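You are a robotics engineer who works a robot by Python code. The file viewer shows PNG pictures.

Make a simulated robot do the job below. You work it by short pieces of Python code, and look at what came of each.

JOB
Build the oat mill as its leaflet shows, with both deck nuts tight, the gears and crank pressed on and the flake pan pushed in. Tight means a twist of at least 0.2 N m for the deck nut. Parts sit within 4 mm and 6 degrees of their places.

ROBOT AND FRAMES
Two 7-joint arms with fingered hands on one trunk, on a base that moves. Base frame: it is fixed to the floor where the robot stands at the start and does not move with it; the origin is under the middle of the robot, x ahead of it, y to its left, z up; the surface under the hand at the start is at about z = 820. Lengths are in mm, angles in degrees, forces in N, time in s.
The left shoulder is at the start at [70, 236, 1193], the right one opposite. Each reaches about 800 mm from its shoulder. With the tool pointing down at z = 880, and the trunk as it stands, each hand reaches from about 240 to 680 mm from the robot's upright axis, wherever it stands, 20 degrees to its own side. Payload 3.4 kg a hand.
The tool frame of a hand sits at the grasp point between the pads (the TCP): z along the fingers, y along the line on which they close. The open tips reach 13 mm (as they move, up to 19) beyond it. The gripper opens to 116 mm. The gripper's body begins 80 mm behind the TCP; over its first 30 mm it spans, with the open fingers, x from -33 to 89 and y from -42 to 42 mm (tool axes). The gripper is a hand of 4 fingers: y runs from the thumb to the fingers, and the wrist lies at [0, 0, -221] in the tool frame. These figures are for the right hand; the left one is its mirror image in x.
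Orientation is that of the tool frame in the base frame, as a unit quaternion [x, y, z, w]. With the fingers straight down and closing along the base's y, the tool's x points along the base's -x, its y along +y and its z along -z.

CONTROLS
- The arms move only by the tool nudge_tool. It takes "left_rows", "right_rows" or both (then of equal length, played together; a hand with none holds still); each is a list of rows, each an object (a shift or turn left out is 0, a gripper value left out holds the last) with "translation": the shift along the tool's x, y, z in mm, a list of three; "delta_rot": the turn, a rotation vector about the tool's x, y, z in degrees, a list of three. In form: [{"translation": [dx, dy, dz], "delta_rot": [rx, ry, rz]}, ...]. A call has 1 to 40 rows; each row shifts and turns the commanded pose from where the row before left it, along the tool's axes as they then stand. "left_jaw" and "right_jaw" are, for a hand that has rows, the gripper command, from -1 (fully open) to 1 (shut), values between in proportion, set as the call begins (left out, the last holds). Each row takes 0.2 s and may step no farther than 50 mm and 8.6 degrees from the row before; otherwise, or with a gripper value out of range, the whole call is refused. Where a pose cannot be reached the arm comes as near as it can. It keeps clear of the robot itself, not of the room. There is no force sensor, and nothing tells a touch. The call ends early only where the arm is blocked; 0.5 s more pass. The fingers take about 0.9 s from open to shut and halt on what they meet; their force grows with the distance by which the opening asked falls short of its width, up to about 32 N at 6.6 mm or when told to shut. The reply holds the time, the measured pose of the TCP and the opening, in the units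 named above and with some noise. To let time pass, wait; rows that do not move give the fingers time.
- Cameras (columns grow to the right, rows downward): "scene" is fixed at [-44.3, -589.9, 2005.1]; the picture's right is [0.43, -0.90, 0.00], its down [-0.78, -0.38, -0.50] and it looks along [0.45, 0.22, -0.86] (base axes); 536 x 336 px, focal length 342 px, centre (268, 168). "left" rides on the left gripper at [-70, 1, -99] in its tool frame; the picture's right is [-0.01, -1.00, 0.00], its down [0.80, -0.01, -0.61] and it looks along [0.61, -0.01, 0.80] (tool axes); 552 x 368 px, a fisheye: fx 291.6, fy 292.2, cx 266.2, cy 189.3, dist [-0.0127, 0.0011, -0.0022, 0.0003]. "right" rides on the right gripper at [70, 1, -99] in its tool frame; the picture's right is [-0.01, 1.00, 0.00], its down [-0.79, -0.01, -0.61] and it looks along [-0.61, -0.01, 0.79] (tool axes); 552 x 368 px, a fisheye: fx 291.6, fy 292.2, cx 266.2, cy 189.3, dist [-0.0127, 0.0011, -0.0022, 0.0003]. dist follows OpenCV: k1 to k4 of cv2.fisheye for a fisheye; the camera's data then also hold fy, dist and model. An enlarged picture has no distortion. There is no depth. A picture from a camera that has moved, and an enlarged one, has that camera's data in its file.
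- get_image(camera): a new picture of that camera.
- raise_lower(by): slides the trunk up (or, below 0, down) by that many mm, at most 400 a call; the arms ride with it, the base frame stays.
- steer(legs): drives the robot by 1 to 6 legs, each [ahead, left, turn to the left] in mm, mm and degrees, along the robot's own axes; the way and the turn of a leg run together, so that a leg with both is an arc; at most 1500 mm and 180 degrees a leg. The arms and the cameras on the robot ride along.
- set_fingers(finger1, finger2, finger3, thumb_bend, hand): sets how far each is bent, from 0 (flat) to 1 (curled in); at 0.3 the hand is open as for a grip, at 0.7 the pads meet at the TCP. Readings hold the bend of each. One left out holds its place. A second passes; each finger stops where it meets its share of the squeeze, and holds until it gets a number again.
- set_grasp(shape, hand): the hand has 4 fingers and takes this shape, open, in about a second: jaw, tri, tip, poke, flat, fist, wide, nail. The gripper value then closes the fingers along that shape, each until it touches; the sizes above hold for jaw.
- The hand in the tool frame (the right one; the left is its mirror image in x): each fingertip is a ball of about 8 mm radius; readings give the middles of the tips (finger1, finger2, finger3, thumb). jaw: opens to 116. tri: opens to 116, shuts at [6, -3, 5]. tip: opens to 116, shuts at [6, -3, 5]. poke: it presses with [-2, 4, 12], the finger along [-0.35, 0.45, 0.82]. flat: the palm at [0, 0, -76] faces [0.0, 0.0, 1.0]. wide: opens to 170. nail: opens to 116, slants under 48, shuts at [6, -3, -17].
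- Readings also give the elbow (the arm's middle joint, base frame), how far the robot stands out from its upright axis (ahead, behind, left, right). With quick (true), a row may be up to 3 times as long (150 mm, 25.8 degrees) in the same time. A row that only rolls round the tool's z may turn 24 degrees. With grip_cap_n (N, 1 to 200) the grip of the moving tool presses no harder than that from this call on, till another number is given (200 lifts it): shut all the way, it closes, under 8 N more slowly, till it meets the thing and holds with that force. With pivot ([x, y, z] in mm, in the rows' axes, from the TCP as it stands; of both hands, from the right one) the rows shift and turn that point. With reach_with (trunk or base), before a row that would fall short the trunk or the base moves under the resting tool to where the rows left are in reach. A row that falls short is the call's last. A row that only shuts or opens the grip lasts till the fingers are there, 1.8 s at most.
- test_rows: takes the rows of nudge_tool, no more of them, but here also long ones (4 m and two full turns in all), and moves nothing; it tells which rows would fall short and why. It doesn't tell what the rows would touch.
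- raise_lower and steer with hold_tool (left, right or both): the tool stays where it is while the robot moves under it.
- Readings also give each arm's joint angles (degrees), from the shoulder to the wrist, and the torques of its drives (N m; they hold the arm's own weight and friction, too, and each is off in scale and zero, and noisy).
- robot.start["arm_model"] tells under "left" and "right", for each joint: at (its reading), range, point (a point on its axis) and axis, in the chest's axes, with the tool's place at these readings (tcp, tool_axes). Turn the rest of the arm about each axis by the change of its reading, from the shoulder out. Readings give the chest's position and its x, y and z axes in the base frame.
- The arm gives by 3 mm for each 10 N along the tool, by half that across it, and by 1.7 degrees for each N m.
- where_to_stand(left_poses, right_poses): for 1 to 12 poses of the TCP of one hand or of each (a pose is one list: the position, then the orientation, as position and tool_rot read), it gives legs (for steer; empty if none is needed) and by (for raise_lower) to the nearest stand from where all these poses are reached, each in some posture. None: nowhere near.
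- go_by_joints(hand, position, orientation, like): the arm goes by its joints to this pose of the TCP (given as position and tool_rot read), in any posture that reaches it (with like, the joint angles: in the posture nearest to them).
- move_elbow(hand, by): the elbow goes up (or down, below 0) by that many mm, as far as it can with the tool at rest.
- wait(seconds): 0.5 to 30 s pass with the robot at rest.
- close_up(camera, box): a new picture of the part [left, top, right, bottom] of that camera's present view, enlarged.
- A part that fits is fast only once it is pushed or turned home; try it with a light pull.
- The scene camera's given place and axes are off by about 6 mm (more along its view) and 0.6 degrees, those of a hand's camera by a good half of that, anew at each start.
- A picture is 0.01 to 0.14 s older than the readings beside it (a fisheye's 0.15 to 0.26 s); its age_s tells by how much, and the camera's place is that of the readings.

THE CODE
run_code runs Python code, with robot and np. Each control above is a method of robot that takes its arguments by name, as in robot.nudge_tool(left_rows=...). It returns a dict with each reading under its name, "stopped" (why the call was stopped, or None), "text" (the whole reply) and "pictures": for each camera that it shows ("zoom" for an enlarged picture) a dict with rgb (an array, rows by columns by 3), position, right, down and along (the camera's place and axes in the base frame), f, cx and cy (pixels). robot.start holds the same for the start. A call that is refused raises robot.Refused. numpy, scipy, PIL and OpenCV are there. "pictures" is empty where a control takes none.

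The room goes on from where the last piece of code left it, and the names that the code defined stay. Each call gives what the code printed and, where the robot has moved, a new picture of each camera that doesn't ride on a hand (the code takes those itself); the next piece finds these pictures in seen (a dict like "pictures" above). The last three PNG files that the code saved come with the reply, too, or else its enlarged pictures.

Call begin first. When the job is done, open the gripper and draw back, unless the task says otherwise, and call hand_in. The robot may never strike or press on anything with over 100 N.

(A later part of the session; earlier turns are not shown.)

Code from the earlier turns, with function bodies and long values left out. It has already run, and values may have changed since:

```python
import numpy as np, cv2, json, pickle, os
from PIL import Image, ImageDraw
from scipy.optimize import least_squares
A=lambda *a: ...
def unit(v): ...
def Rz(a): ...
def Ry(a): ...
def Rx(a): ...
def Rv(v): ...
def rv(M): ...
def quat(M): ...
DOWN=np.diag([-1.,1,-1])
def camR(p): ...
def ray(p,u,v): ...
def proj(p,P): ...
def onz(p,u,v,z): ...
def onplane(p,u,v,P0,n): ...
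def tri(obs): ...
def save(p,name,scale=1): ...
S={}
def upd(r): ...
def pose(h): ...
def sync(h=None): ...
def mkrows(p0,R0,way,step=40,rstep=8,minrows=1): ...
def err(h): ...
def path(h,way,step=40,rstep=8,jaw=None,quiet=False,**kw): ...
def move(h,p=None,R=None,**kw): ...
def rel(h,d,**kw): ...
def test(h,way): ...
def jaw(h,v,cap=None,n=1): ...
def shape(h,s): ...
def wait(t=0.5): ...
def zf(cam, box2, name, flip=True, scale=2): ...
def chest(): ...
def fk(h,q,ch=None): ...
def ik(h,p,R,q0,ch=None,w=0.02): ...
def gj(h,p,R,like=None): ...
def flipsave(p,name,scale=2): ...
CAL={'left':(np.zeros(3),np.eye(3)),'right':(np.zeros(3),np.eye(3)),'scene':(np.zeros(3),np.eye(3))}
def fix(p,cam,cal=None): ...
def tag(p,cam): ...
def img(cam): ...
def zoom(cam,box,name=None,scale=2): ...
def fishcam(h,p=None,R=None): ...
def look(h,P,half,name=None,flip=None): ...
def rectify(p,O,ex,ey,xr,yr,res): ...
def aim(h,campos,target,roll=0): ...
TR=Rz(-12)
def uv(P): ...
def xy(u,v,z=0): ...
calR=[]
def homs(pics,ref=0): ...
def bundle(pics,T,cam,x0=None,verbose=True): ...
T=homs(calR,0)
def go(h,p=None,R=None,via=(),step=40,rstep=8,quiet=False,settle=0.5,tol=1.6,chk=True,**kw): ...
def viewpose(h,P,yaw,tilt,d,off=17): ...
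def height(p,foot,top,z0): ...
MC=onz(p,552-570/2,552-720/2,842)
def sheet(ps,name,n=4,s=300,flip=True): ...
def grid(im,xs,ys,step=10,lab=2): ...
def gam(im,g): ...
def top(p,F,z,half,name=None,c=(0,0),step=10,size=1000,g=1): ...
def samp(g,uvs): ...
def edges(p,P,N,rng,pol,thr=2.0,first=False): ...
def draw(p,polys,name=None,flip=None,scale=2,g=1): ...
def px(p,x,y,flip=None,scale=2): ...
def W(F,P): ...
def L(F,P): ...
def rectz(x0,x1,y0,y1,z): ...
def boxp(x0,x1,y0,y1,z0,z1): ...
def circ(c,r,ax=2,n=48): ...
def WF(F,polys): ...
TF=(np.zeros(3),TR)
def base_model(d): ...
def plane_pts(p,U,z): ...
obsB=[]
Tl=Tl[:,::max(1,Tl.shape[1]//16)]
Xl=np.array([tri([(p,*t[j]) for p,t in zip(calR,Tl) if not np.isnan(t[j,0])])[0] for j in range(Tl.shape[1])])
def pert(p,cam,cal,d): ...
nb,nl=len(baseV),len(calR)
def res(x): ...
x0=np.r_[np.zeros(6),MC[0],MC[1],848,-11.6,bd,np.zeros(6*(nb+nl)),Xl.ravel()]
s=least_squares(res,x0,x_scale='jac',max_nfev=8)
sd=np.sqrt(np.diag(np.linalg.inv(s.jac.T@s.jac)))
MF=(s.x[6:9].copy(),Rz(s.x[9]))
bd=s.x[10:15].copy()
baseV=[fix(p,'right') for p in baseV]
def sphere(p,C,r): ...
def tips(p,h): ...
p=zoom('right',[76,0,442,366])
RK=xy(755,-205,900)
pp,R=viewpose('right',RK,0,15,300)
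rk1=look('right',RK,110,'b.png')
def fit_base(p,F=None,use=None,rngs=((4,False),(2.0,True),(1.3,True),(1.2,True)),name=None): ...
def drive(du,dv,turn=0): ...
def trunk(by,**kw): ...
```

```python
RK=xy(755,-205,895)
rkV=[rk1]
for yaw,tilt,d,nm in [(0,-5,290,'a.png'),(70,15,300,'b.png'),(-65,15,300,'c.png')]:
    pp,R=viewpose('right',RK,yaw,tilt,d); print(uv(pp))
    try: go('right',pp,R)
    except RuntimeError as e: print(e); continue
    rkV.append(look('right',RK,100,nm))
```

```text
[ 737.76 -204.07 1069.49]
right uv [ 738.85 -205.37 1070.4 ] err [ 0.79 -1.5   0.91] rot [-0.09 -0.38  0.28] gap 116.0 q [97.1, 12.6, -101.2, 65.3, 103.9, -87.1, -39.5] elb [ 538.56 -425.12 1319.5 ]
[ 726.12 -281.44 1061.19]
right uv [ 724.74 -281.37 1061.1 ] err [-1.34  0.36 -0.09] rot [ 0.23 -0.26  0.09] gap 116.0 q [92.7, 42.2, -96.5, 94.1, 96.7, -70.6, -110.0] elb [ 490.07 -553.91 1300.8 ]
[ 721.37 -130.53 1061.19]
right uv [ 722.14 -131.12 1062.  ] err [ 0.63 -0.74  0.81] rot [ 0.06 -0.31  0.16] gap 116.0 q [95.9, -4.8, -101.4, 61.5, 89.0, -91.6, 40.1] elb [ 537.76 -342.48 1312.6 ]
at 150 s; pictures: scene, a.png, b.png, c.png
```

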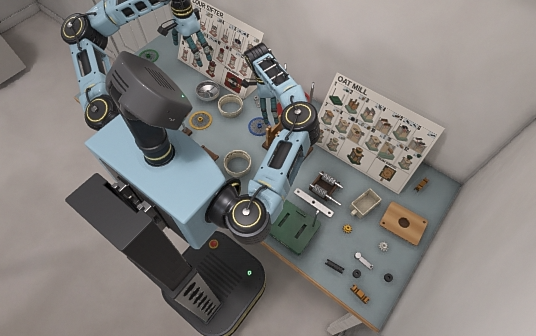

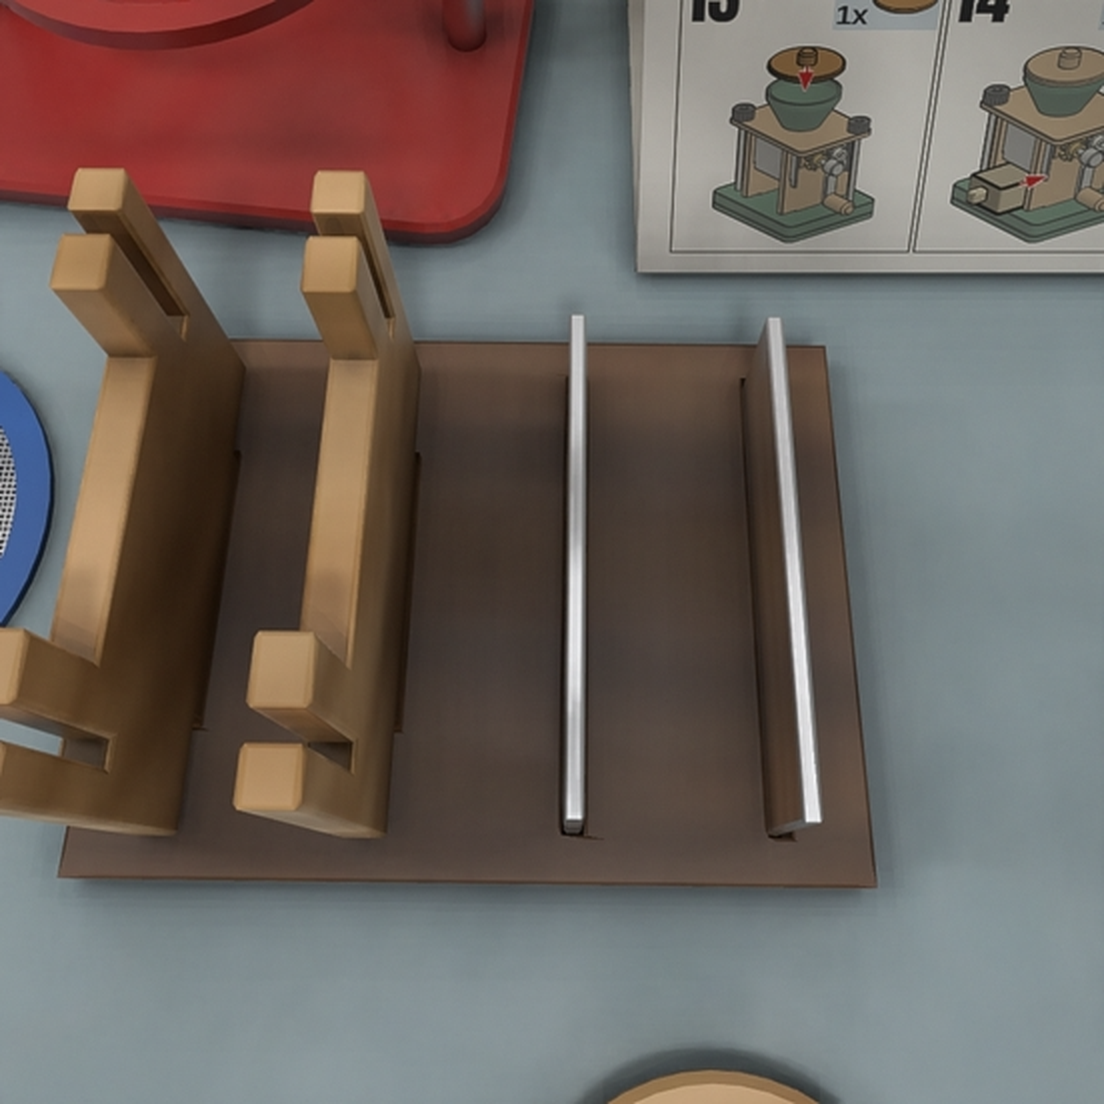

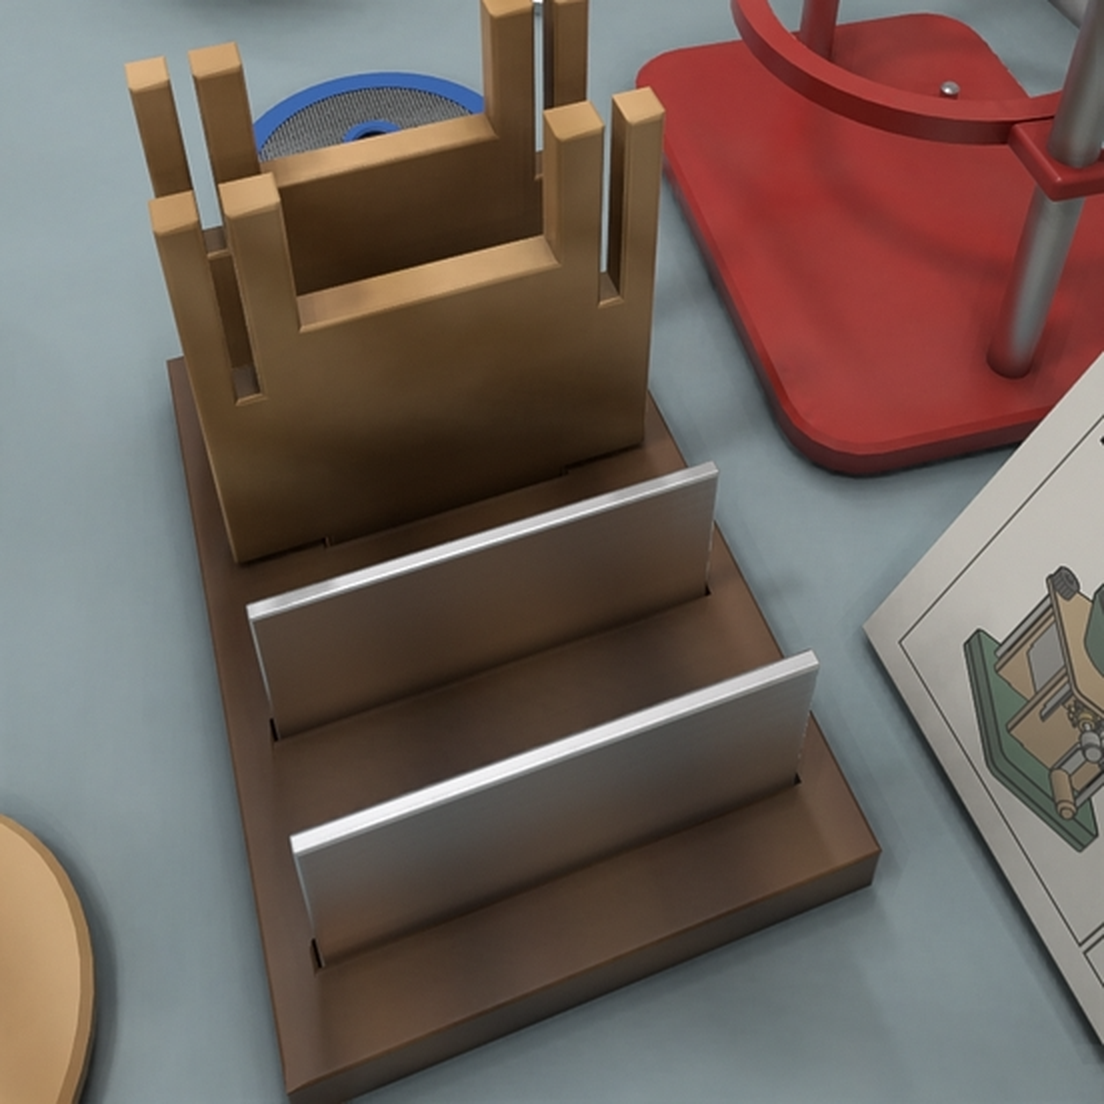

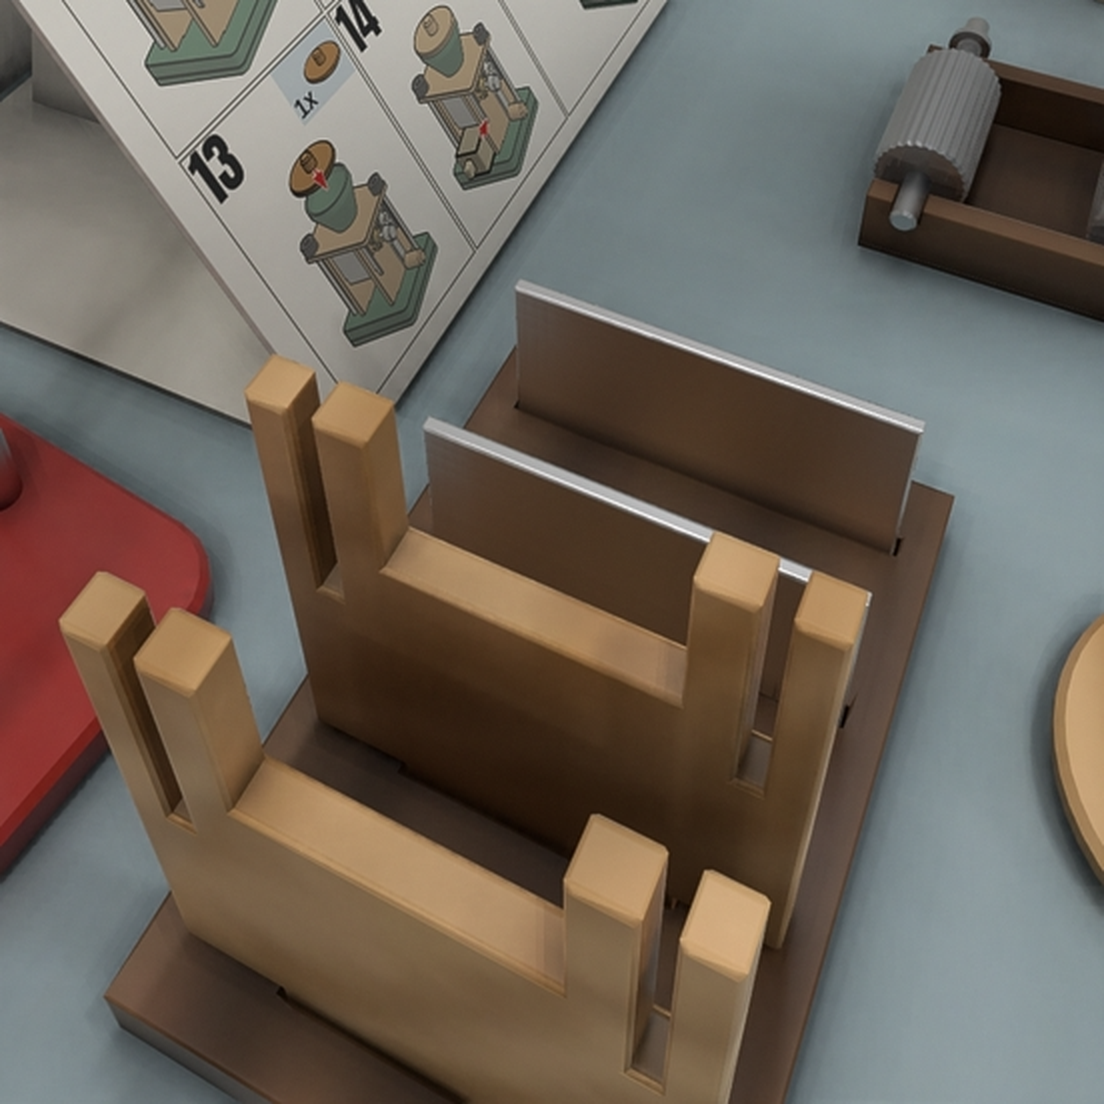

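```python
rkV[0]=fix(rkV[0],'right')
def T3(V,pts,F=None,name=''):
    X,r=tri([px(V[i],x,y) for i,(x,y) in pts.items()]); print(name,L(F or TF,X),'res',r); return X
K={}
for n,pts in dict(
 w2no={0:(290,620),1:(270,777),2:(173,203),3:(832,603)},w2ni={0:(305,542),1:(283,670),2:(249,194),3:(736,566)},
 w2fi={0:(360,267),1:(329,263),2:(573,121),3:(354,411)},w2fo={0:(368,222),1:(339,191),2:(638,105),3:(282,377)},
 w1no={2:(147,74),3:(724,908),0:(22,618)},w1ni={0:(48,541),2:(215,58),3:(615,855)},w1fi={0:(152,266),1:(82,262),3:(183,645)},w1fo={0:(170,222),1:(99,189),3:(103,603)},
 cutn={2:(300,331),1:(349,668)},cutf={2:(558,264),1:(376,360)},cutfl={3:(385,571),1:(328,359)},slotn={2:(250,401),1:(354,757)},slotf={2:(610,304),1:(392,328)},
 shn={2:(240,562),1:(384,836),0:(375,913)},shf={2:(643,443),1:(420,368)},
 m1n={0:(563,817),1:(574,821),2:(249,610)},m1f={0:(566,405),1:(577,316),2:(715,467),3:(427,423)},
 m2n={0:(794,819),1:(813,821),2:(294,845),3:(923,426)},m2f={0:(740,407),1:(773,318),2:(814,657),3:(518,286)},
 rack={0:(870,967),1:(877,886),3:(955,495),2:(288,1093)},rack2={0:(793,483),1:(826,346),2:(880,850)}).items(): K[n]=T3(rkV,pts,name=n)
T3(baseV,{0:(873,325),7:(1012,115)},MF,'rodR') 
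```

```text
w2no [ 693.14 -163.14  950.51] res [0.99 0.6  0.65 0.6 ]
w2ni [ 707.57 -163.45  949.33] res [0.5  0.89 0.48 0.89]
w2fi [ 773.99 -164.35  949.04] res [0.29 1.21 0.7  0.83]
w2fo [ 788.15 -164.77  949.48] res [0.62 1.06 0.71 1.15]
w1no [ 694.08 -119.64  949.22] res [0.03 0.8  0.82]
w1ni [ 708.39 -119.43  949.43] res [1.1  0.18 0.96]
w1fi [ 774.19 -119.6   950.01] res [0.74 0.51 0.94]
w1fo [ 788.58 -119.93  949.86] res [1.   0.53 1.08]
cutn [ 712.65 -166.79  910.97] res [0. 0.]
cutf [ 769.73 -167.16  910.32] res [0.05 0.05]
cutfl [ 767.78 -158.55  916.3 ] res [0.03 0.03]
slotn [ 699.95 -166.36  893.28] res [0.02 0.02]
slotf [ 782.65 -167.55  893.06] res [0.3 0.3]
shn [ 689.51 -166.63  838.06] res [0.64 0.53 0.68]
shf [ 793.06 -167.76  836.82] res [0.26 0.26]
m1n [ 690.34 -207.37  882.37] res [0.48 0.44 0.47]
m1f [ 789.57 -209.14  883.15] res [0.23 1.01 0.49 0.71]
m2n [ 689.82 -252.7   883.56] res [0.61 0.9  0.54 0.91]
m2f [ 788.89 -253.87  883.  ] res [0.32 1.02 0.38 0.62]
rack [ 679.41 -272.32  838.11] res [0.56 0.92 0.89 0.56]
rack2 [ 798.92 -274.06  836.4 ] res [0.59 0.43 0.17]
rodR [ 41.71 -59.22 135.89] res [0.35 0.35]
at 150 s; pictures: none, as the robot has not moved
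```

```python
go('right',xy(600,-290,1090),TR@Rz(90)@DOWN)
Ph=pose('right')[0]+A(0,0,40)
pp,R=viewpose('left',Ph,-90,45,330,off=5); print(uv(pp),test('left',[(pp,R)])[:300])
q,e=ik('left',pp,R,S['left_joint angles']); print(q,e)
```

```text
right uv [ 598.13 -289.36 1088.9 ] err [-1.69  1.01 -1.1 ] rot [ 0.07 -0.09 -0.18] gap 116.0 q [99.3, 46.5, -96.7, 119.4, 95.4, -86.8, -107.9] elb [ 475.3  -570.04 1323.5 ]
[ 596.15  -86.92 1180.8 ] every row is in reach
left fingertips at the last pose, as now bent (base frame): [[502.0, -185.0, 1165.0], [496.0, -211.0, 1192.0], [625.0, -239.0, 1192.0], [631.0, -212.0, 1165.0]]
[ 86.42  63.38 -77.58 123.09 -62.48  60.01  55.5 ] 0.02065161256262583
at 156 s; pictures: scene
```

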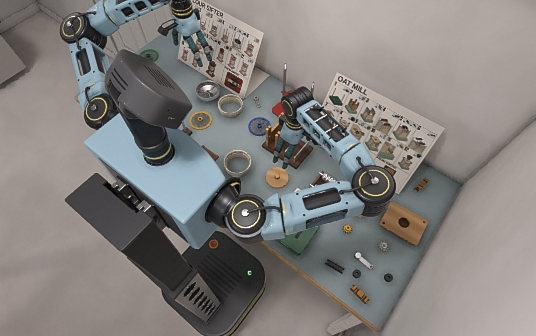

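```python
go('left',pp,R)
def jv(g): return 1-2*g/116.
def fingerpic(name=None):
    p=look('left',W(pose('right'),[0,0,-35]),85); O,Rt=pose('right')
    sgn=1 if (p['position']-O)@Rt[:,0]>0 else -1
    im,xs,ys=rectify(p,O+Rt[:,0]*19*sgn,-sgn*Rt[:,1],-Rt[:,2],(-70,70),(-25,115),0.25)
    return grid(im,xs,ys,10)
ims=[]
for g in (60,30,9):
    jaw('right',jv(g)); ims.append(fingerpic())
shape('right','nail'); jaw('right',jv(25)); ims.append(fingerpic())
sheet(ims,'a.png',n=2,s=561,flip=False)
```

```text
left uv [ 597.01  -85.44 1180.1 ] err [ 1.15  1.27 -0.7 ] rot [ 0.35 -0.16 -0.16] gap 116.2 q [89.2, 64.0, -80.9, 123.5, -61.5, 59.1, 54.5] elb [ 419.96  318.47 1298.5 ]
right gap 59.2 tips [[19.1, 37.5, 5.0], [-19.3, 36.8, 4.6], [-19.3, -37.0, 5.4], [19.2, -37.6, 5.4]]
right gap 29.5 tips [[19.5, 22.3, 5.6], [-19.3, 23.0, 4.7], [-18.6, -23.2, 4.4], [19.0, -23.5, 4.9]]
right gap 8.7 tips [[18.9, 12.3, 3.7], [-18.4, 11.8, 4.0], [-18.5, -12.8, 4.2], [18.9, -11.3, 5.0]]
right gap 24.8 tips [[18.7, 19.9, -17.3], [-18.5, 19.7, -17.9], [-18.5, -20.3, -17.6], [18.9, -20.1, -16.2]]
at 169 s; pictures: scene, a.png
```

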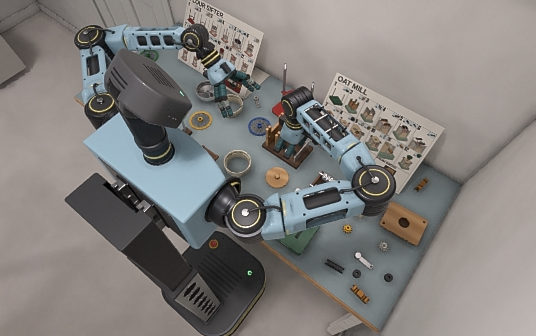

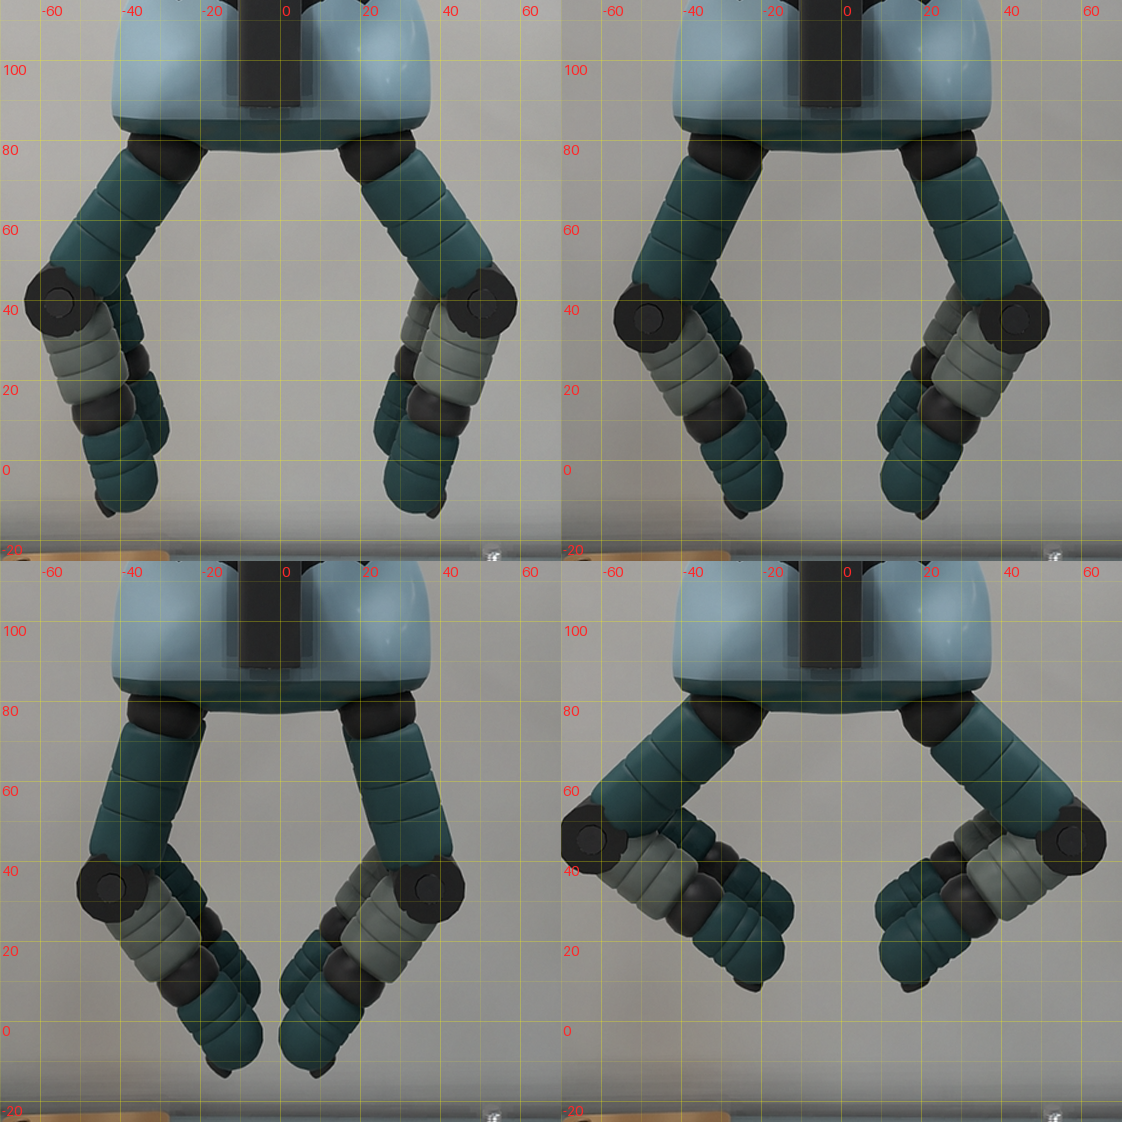

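```python
ims=[]
for sh in ('tip','tri'):
    shape('right',sh); print(sh,S['right_fingertips']); jaw('right',jv(20)); ims.append(fingerpic())
shape('right','jaw'); jaw('right',jv(20))
go('right',None,TR@DOWN)
p=look('left',W(pose('right'),[0,0,-35]),85); O,Rt=pose('right')
im,xs,ys=rectify(p,O+Rt[:,1]*43,Rt[:,0],-Rt[:,2],(-50,50),(-20,80),0.1); Image.fromarray(grid(gam(im,0.7),xs,ys,5)).save('b.png')
sheet(ims,'a.png',n=2,s=561,flip=False)
```

```text
tip [[19.4, 63.3, 5.4], [-19.1, 64.3, 5.0], [-18.6, -64.3, 4.9], [19.0, -63.6, 4.9]]
right gap 19.3 tips [[18.5, 17.1, 3.1], [-19.3, 17.1, 5.1], [-19.4, -18.1, 4.8], [19.4, -18.1, 4.0]]
tri [[17.9, 64.7, 5.6], [-18.6, 64.3, 5.9], [-18.7, -64.4, 6.7], [18.8, -66.0, 5.0]]
right gap 18.4 tips [[18.4, 16.0, 4.0], [-18.9, 16.1, 4.3], [-18.9, -15.7, 3.9], [18.2, -18.1, 5.4]]
right gap 18.4 tips [[18.9, 18.4, 5.2], [-19.6, 18.1, 5.2], [-18.9, -17.8, 5.0], [19.4, -17.6, 4.6]]
right uv [ 600.21 -290.46 1089.4 ] err [ 0.11 -0.49 -0.6 ] rot [ 0.31 -0.38 -0.06] gap 19.6 q [100.6, 46.5, -98.1, 119.4, 95.8, -85.7, -18.2] elb [ 471.09 -569.91 1331.8 ]
at 182 s; pictures: scene, b.png, a.png
```

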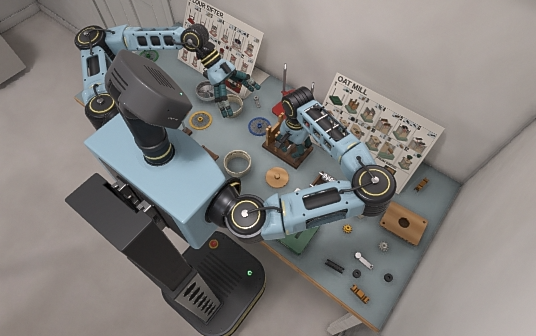

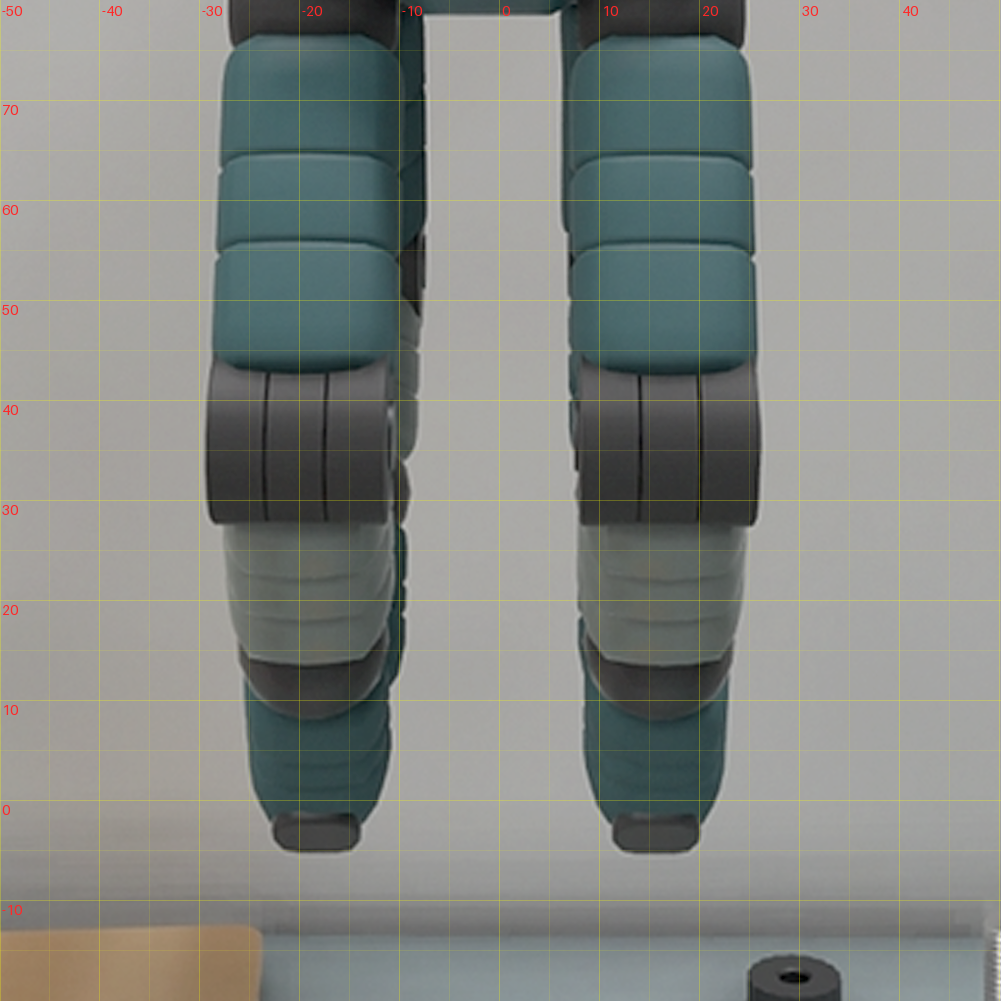

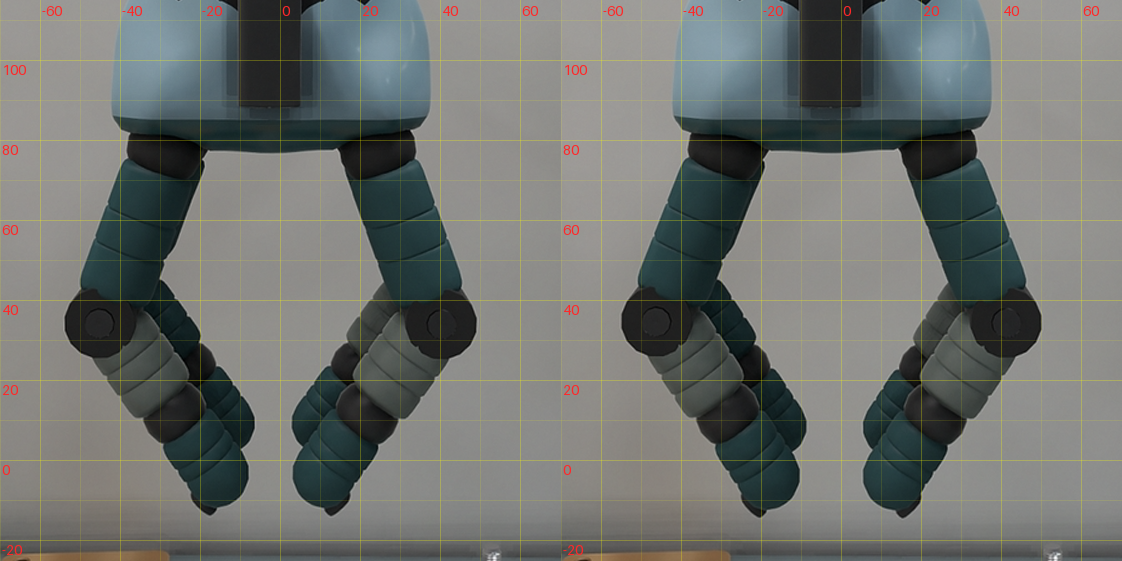

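```python
go('left',xy(560,200,1200),TR@Rz(180)@DOWN)
jaw('right',-1)
def views(h,P,specs,half,names=('a.png','b.png','c.png')):
    V=[]
    for (yaw,tilt,d),nm in zip(specs,list(names)+[None]*9):
        pp,R=viewpose(h,P,yaw,tilt,d)
        try: go(h,pp,R)
        except RuntimeError as e: print(str(e)[:200]); V.append(None); continue
        V.append(look(h,P,half,nm))
    return V
RL=xy(700,-410,845)
go('right',xy(680,-400,1090))
rlV=views('right',RL,[(0,-15,270),(-80,20,290),(70,15,280)],80)
```

```text
left uv [ 559.99  200.31 1202.4 ] err [0.06 0.3  2.4 ] rot [-0.33  0.15 -0.4 ] gap 116.2 q [99.8, 85.8, -74.9, 121.0, -75.7, 110.5, 128.1] elb [ 320.56  354.7  1310.6 ]
right gap 115.1 tips [[18.4, 65.2, 4.9], [-19.0, 66.0, 5.2], [-18.5, -66.2, 4.9], [19.2, -65.3, 4.4]]
right uv [ 680.88 -399.67 1090.8 ] err [0.92 0.14 0.8 ] rot [ 0.01  0.11 -0.29] gap 115.6 q [98.0, 54.8, -97.9, 101.7, 94.2, -87.7, -43.9] elb [ 448.44 -598.03 1322.4 ]
right uv [ 715.51 -409.69  999.  ] err [ 0.11 -0.52 -0.93] rot [ 0.06 -0.23  0.3 ] gap 115.6 q [86.8, 38.3, -99.5, 69.6, 99.3, -91.0, -60.1] elb [ 498.91 -536.8  1277.2 ]
right uv [ 684.92 -321.52  995.3 ] err [-0.41  0.4  -0.55] rot [0.14 0.34 0.21] gap 115.6 q [91.4, 28.9, -106.9, 94.6, 78.7, -90.2, 56.4] elb [ 518.55 -498.38 1287.9 ]
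right uv [ 675.52 -475.95  993.3 ] err [ 0.19 -0.48 -1.64] rot [-0.24  0.16 -0.11] gap 115.6 q [97.3, 70.3, -113.6, 99.1, 100.8, -62.4, -136.3] elb [ 383.75 -637.14 1297.3 ]
at 204 s; pictures: scene, a.png, b.png, c.png
```

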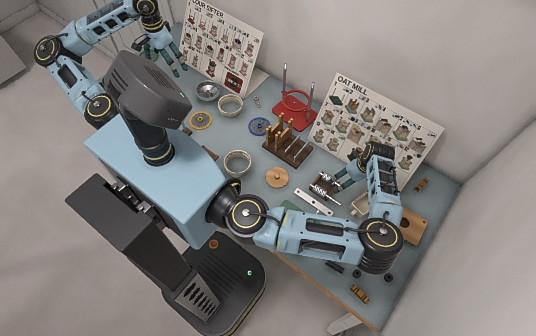

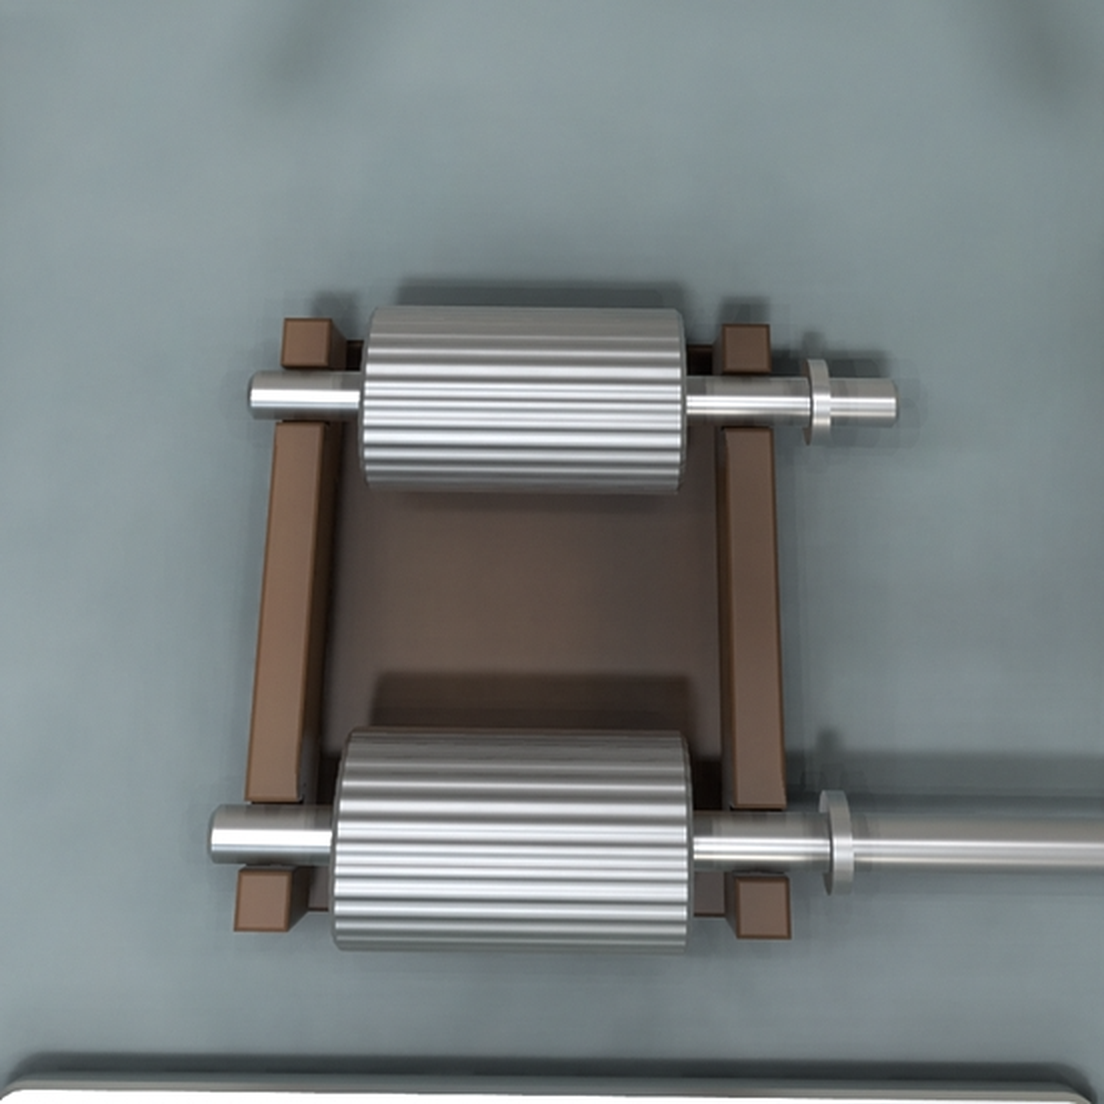

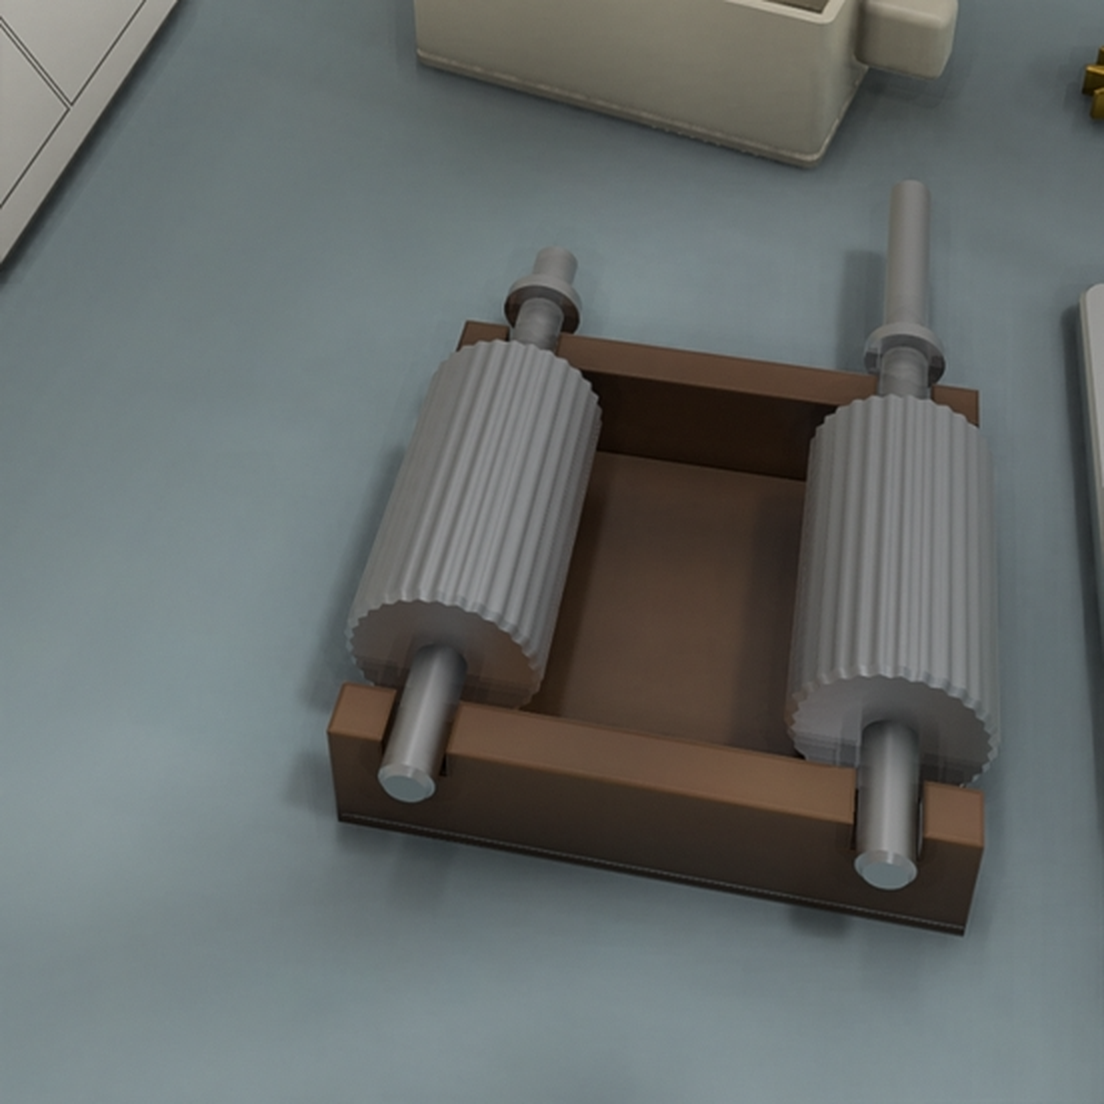

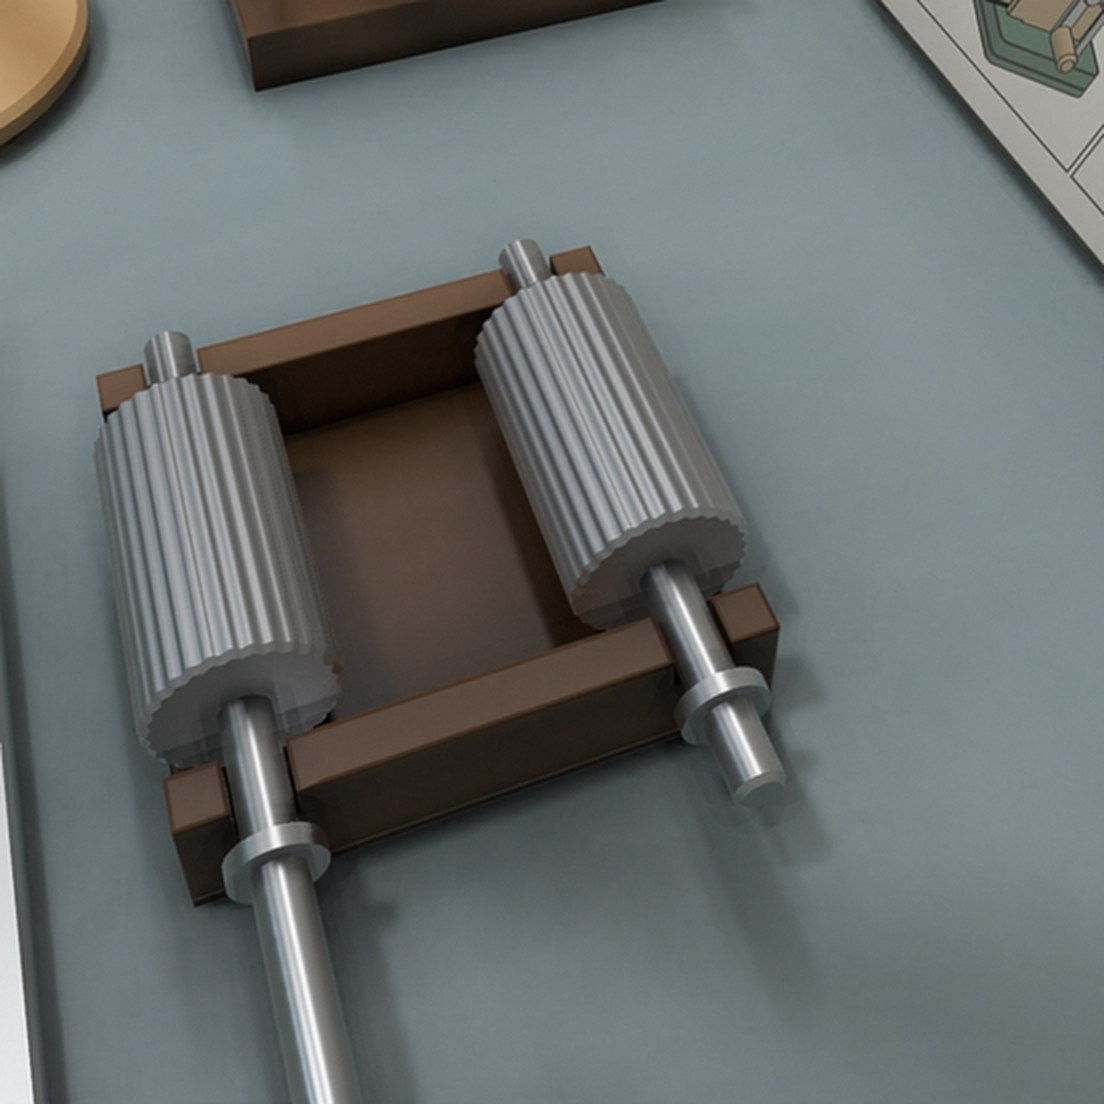

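```python
T3(rlV,{0:(247,394),1:(407,785)},name='short left end')
T3(rlV,{0:(208,833),1:(885,872)},name='long left end')
T3(rlV,{0:(899,402),2:(761,793)},name='short right end')
T3(rlV,{0:(234,931),1:(983,846),2:(96,377)},name='cradle')
RF=(xy(690,-410,0),TR)
top(rlV[0],TF,841,70,'a.png',c=(688,-405),step=5)
go('right',xy(640,-520,1050),TR@DOWN)
gV=views('right',xy(600,-590,825),[(0,-12,290),(60,10,280)],100,names=('b.png','c.png'))
```

```text
short left end [ 713.06 -357.6   840.73] res [0.2 0.2]
long left end [ 648.27 -356.65  840.65] res [0.11 0.11]
short right end [ 711.02 -465.94  840.19] res [0.34 0.34]
cradle [ 635.3  -361.82  841.54] res [0.19 0.43 0.59]
right uv [ 640.59 -520.38 1049.6 ] err [ 0.5 -0.5 -0.4] rot [-0.22  0.14 -0.29] gap 115.6 q [110.6, 73.9, -117.3, 106.2, 93.2, -81.4, -59.5] elb [ 363.32 -645.87 1317.2 ]
right uv [ 603.25 -589.05 1000.4 ] err [-0.88  0.21  0.11] rot [-0.03 -0.11 -0.23] gap 115.6 q [104.0, 75.4, -119.5, 94.6, 95.8, -85.1, -73.0] elb [ 358.81 -649.18 1301.  ]
right uv [ 571.19 -638.29  979.8 ] err [ 0.37  0.32 -0.68] rot [0.12 0.12 0.26] gap 115.6 q [100.6, 97.9, -115.8, 101.6, 94.3, -69.9, -148.7] elb [ 256.54 -667.75 1278.8 ]
at 215 s; pictures: scene, a.png, b.png, c.png
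```

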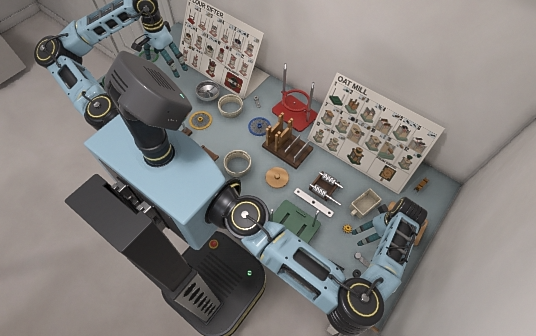

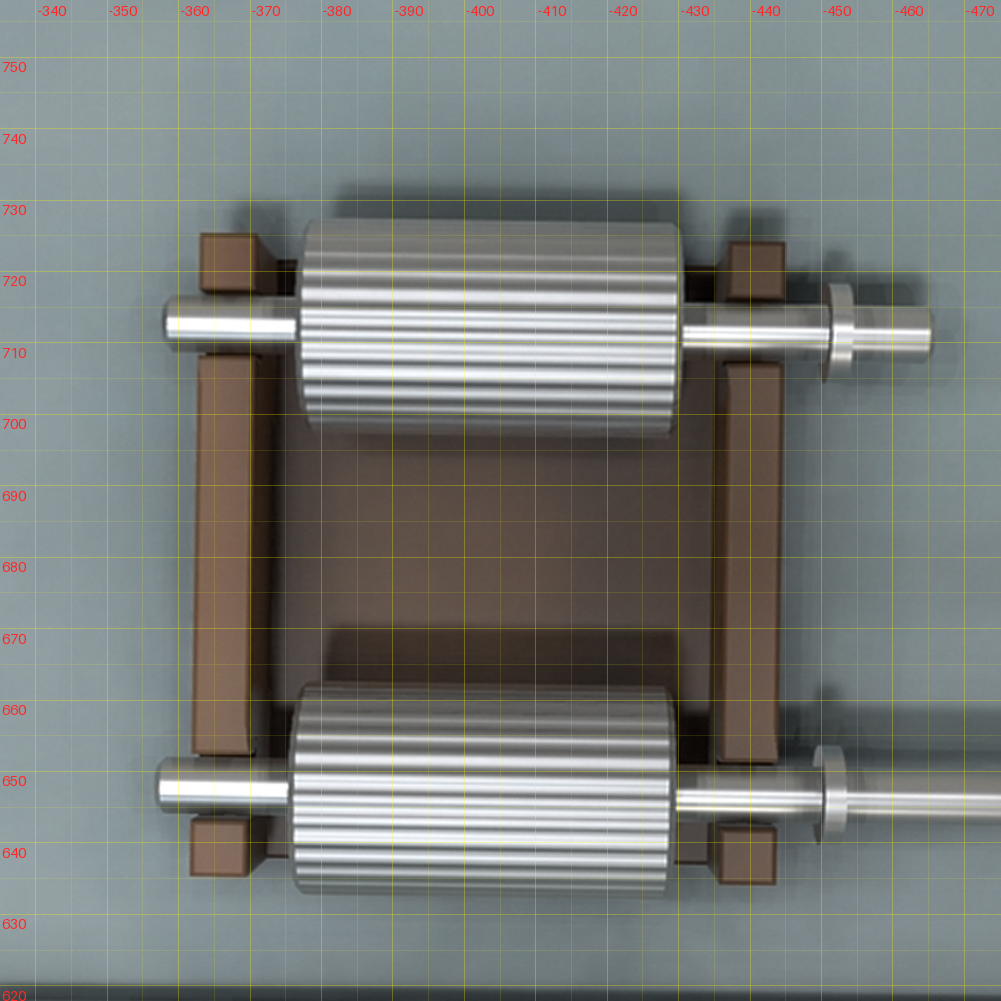

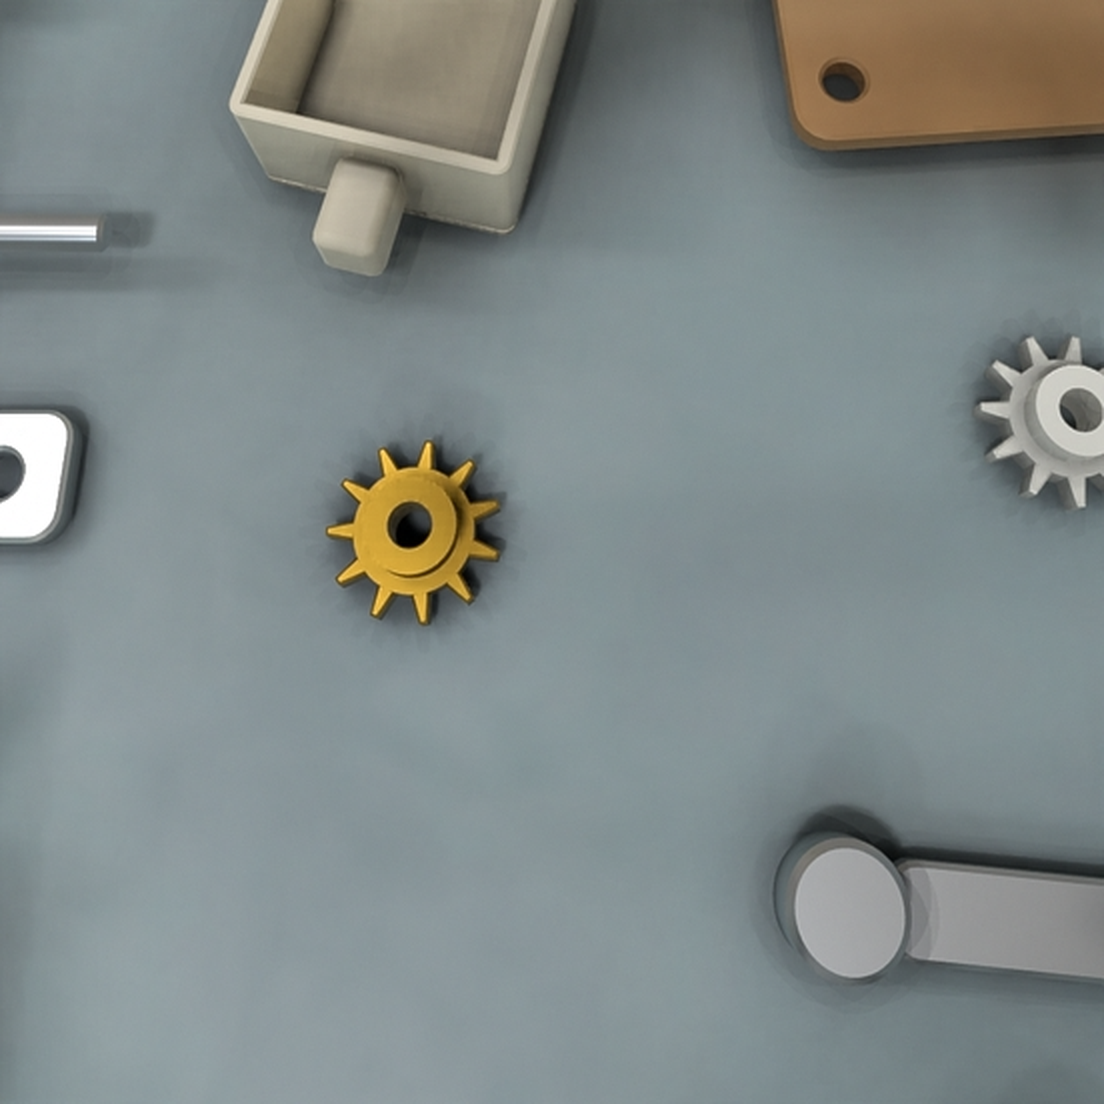

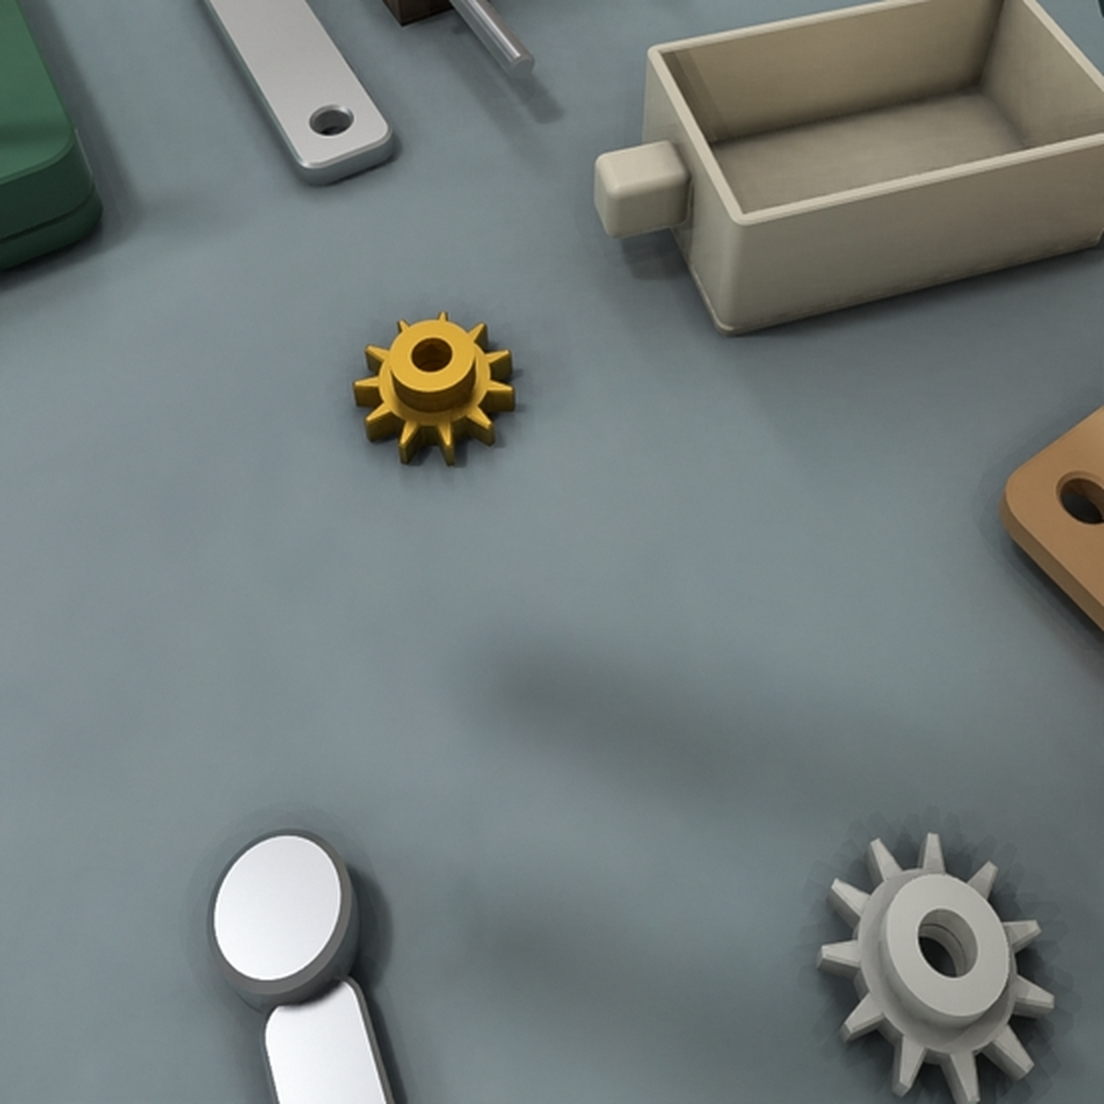

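```python
T3(gV,{0:(409,525),1:(431,353)},name='brass hub top')
T3(gV,{0:(1081,410),1:(948,942)},name='white hub top')
T3(gV,{0:(485,553),1:(449,447)},name='brass tooth')
T3(gV,{0:(849,913),1:(277,907)},name='crank hub top')
T3(gV,{0:(103,231),1:(523,68)},name='long shaft end')
T3(gV,{0:(505,168),1:(742,218)},name='pan corner'); T3(gV,{0:(235,103),1:(652,52)},name='pan corner')
T3(gV,{0:(844,80),1:(1086,497)},name='deck hole')
go('right',xy(560,-620,1020),TR@DOWN)
bV=views('right',xy(485,-675,825),[(0,-8,280),(-60,10,280)],100,names=('b.png','c.png'))
```

```text
brass hub top [ 587.32 -560.3   834.5 ] res [0.48 0.48]
white hub top [ 608.04 -695.1   834.5 ] res [0.49 0.49]
brass tooth [ 583.42 -574.5   820.98] res [0.35 0.35]
crank hub top [ 522.36 -639.53  833.92] res [0.38 0.38]
long shaft end [ 646.93 -493.29  836.32] res [0.58 0.58]
pan corner [ 651.84 -579.23  859.17] res [0.44 0.44]
pan corner [ 666.96 -523.46  856.3 ] res [1.1 1.1]
deck hole [ 681.26 -654.24  835.44] res [0.6 0.6]
right uv [ 559.17 -619.27 1021.  ] err [-0.66  0.88  1.  ] rot [ 0.1  -0.13  0.18] gap 115.6 q [102.3, 98.0, -109.8, 111.5, 85.6, -83.3, -76.4] elb [ 255.27 -661.79 1280.6 ]
right uv [ 481.8 -676.1  990.2] err [ 2.22 -2.48 -0.19] rot [0.22 0.16 0.13] gap 115.6 q [102.6, 107.6, -114.0, 108.6, 82.9, -87.9, -88.1] elb [ 212.81 -660.18 1266.2 ]
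right uv [ 457.97 -626.98  979.9 ] err [ 0.24 -1.61 -0.58] rot [-0.12  0.15 -0.21] gap 115.6 q [104.4, 124.5, -120.0, 133.6, 61.8, -80.0, -16.5] elb [ 140.13 -626.56 1242.5 ]
at 224 s; pictures: scene, b.png, c.png
```

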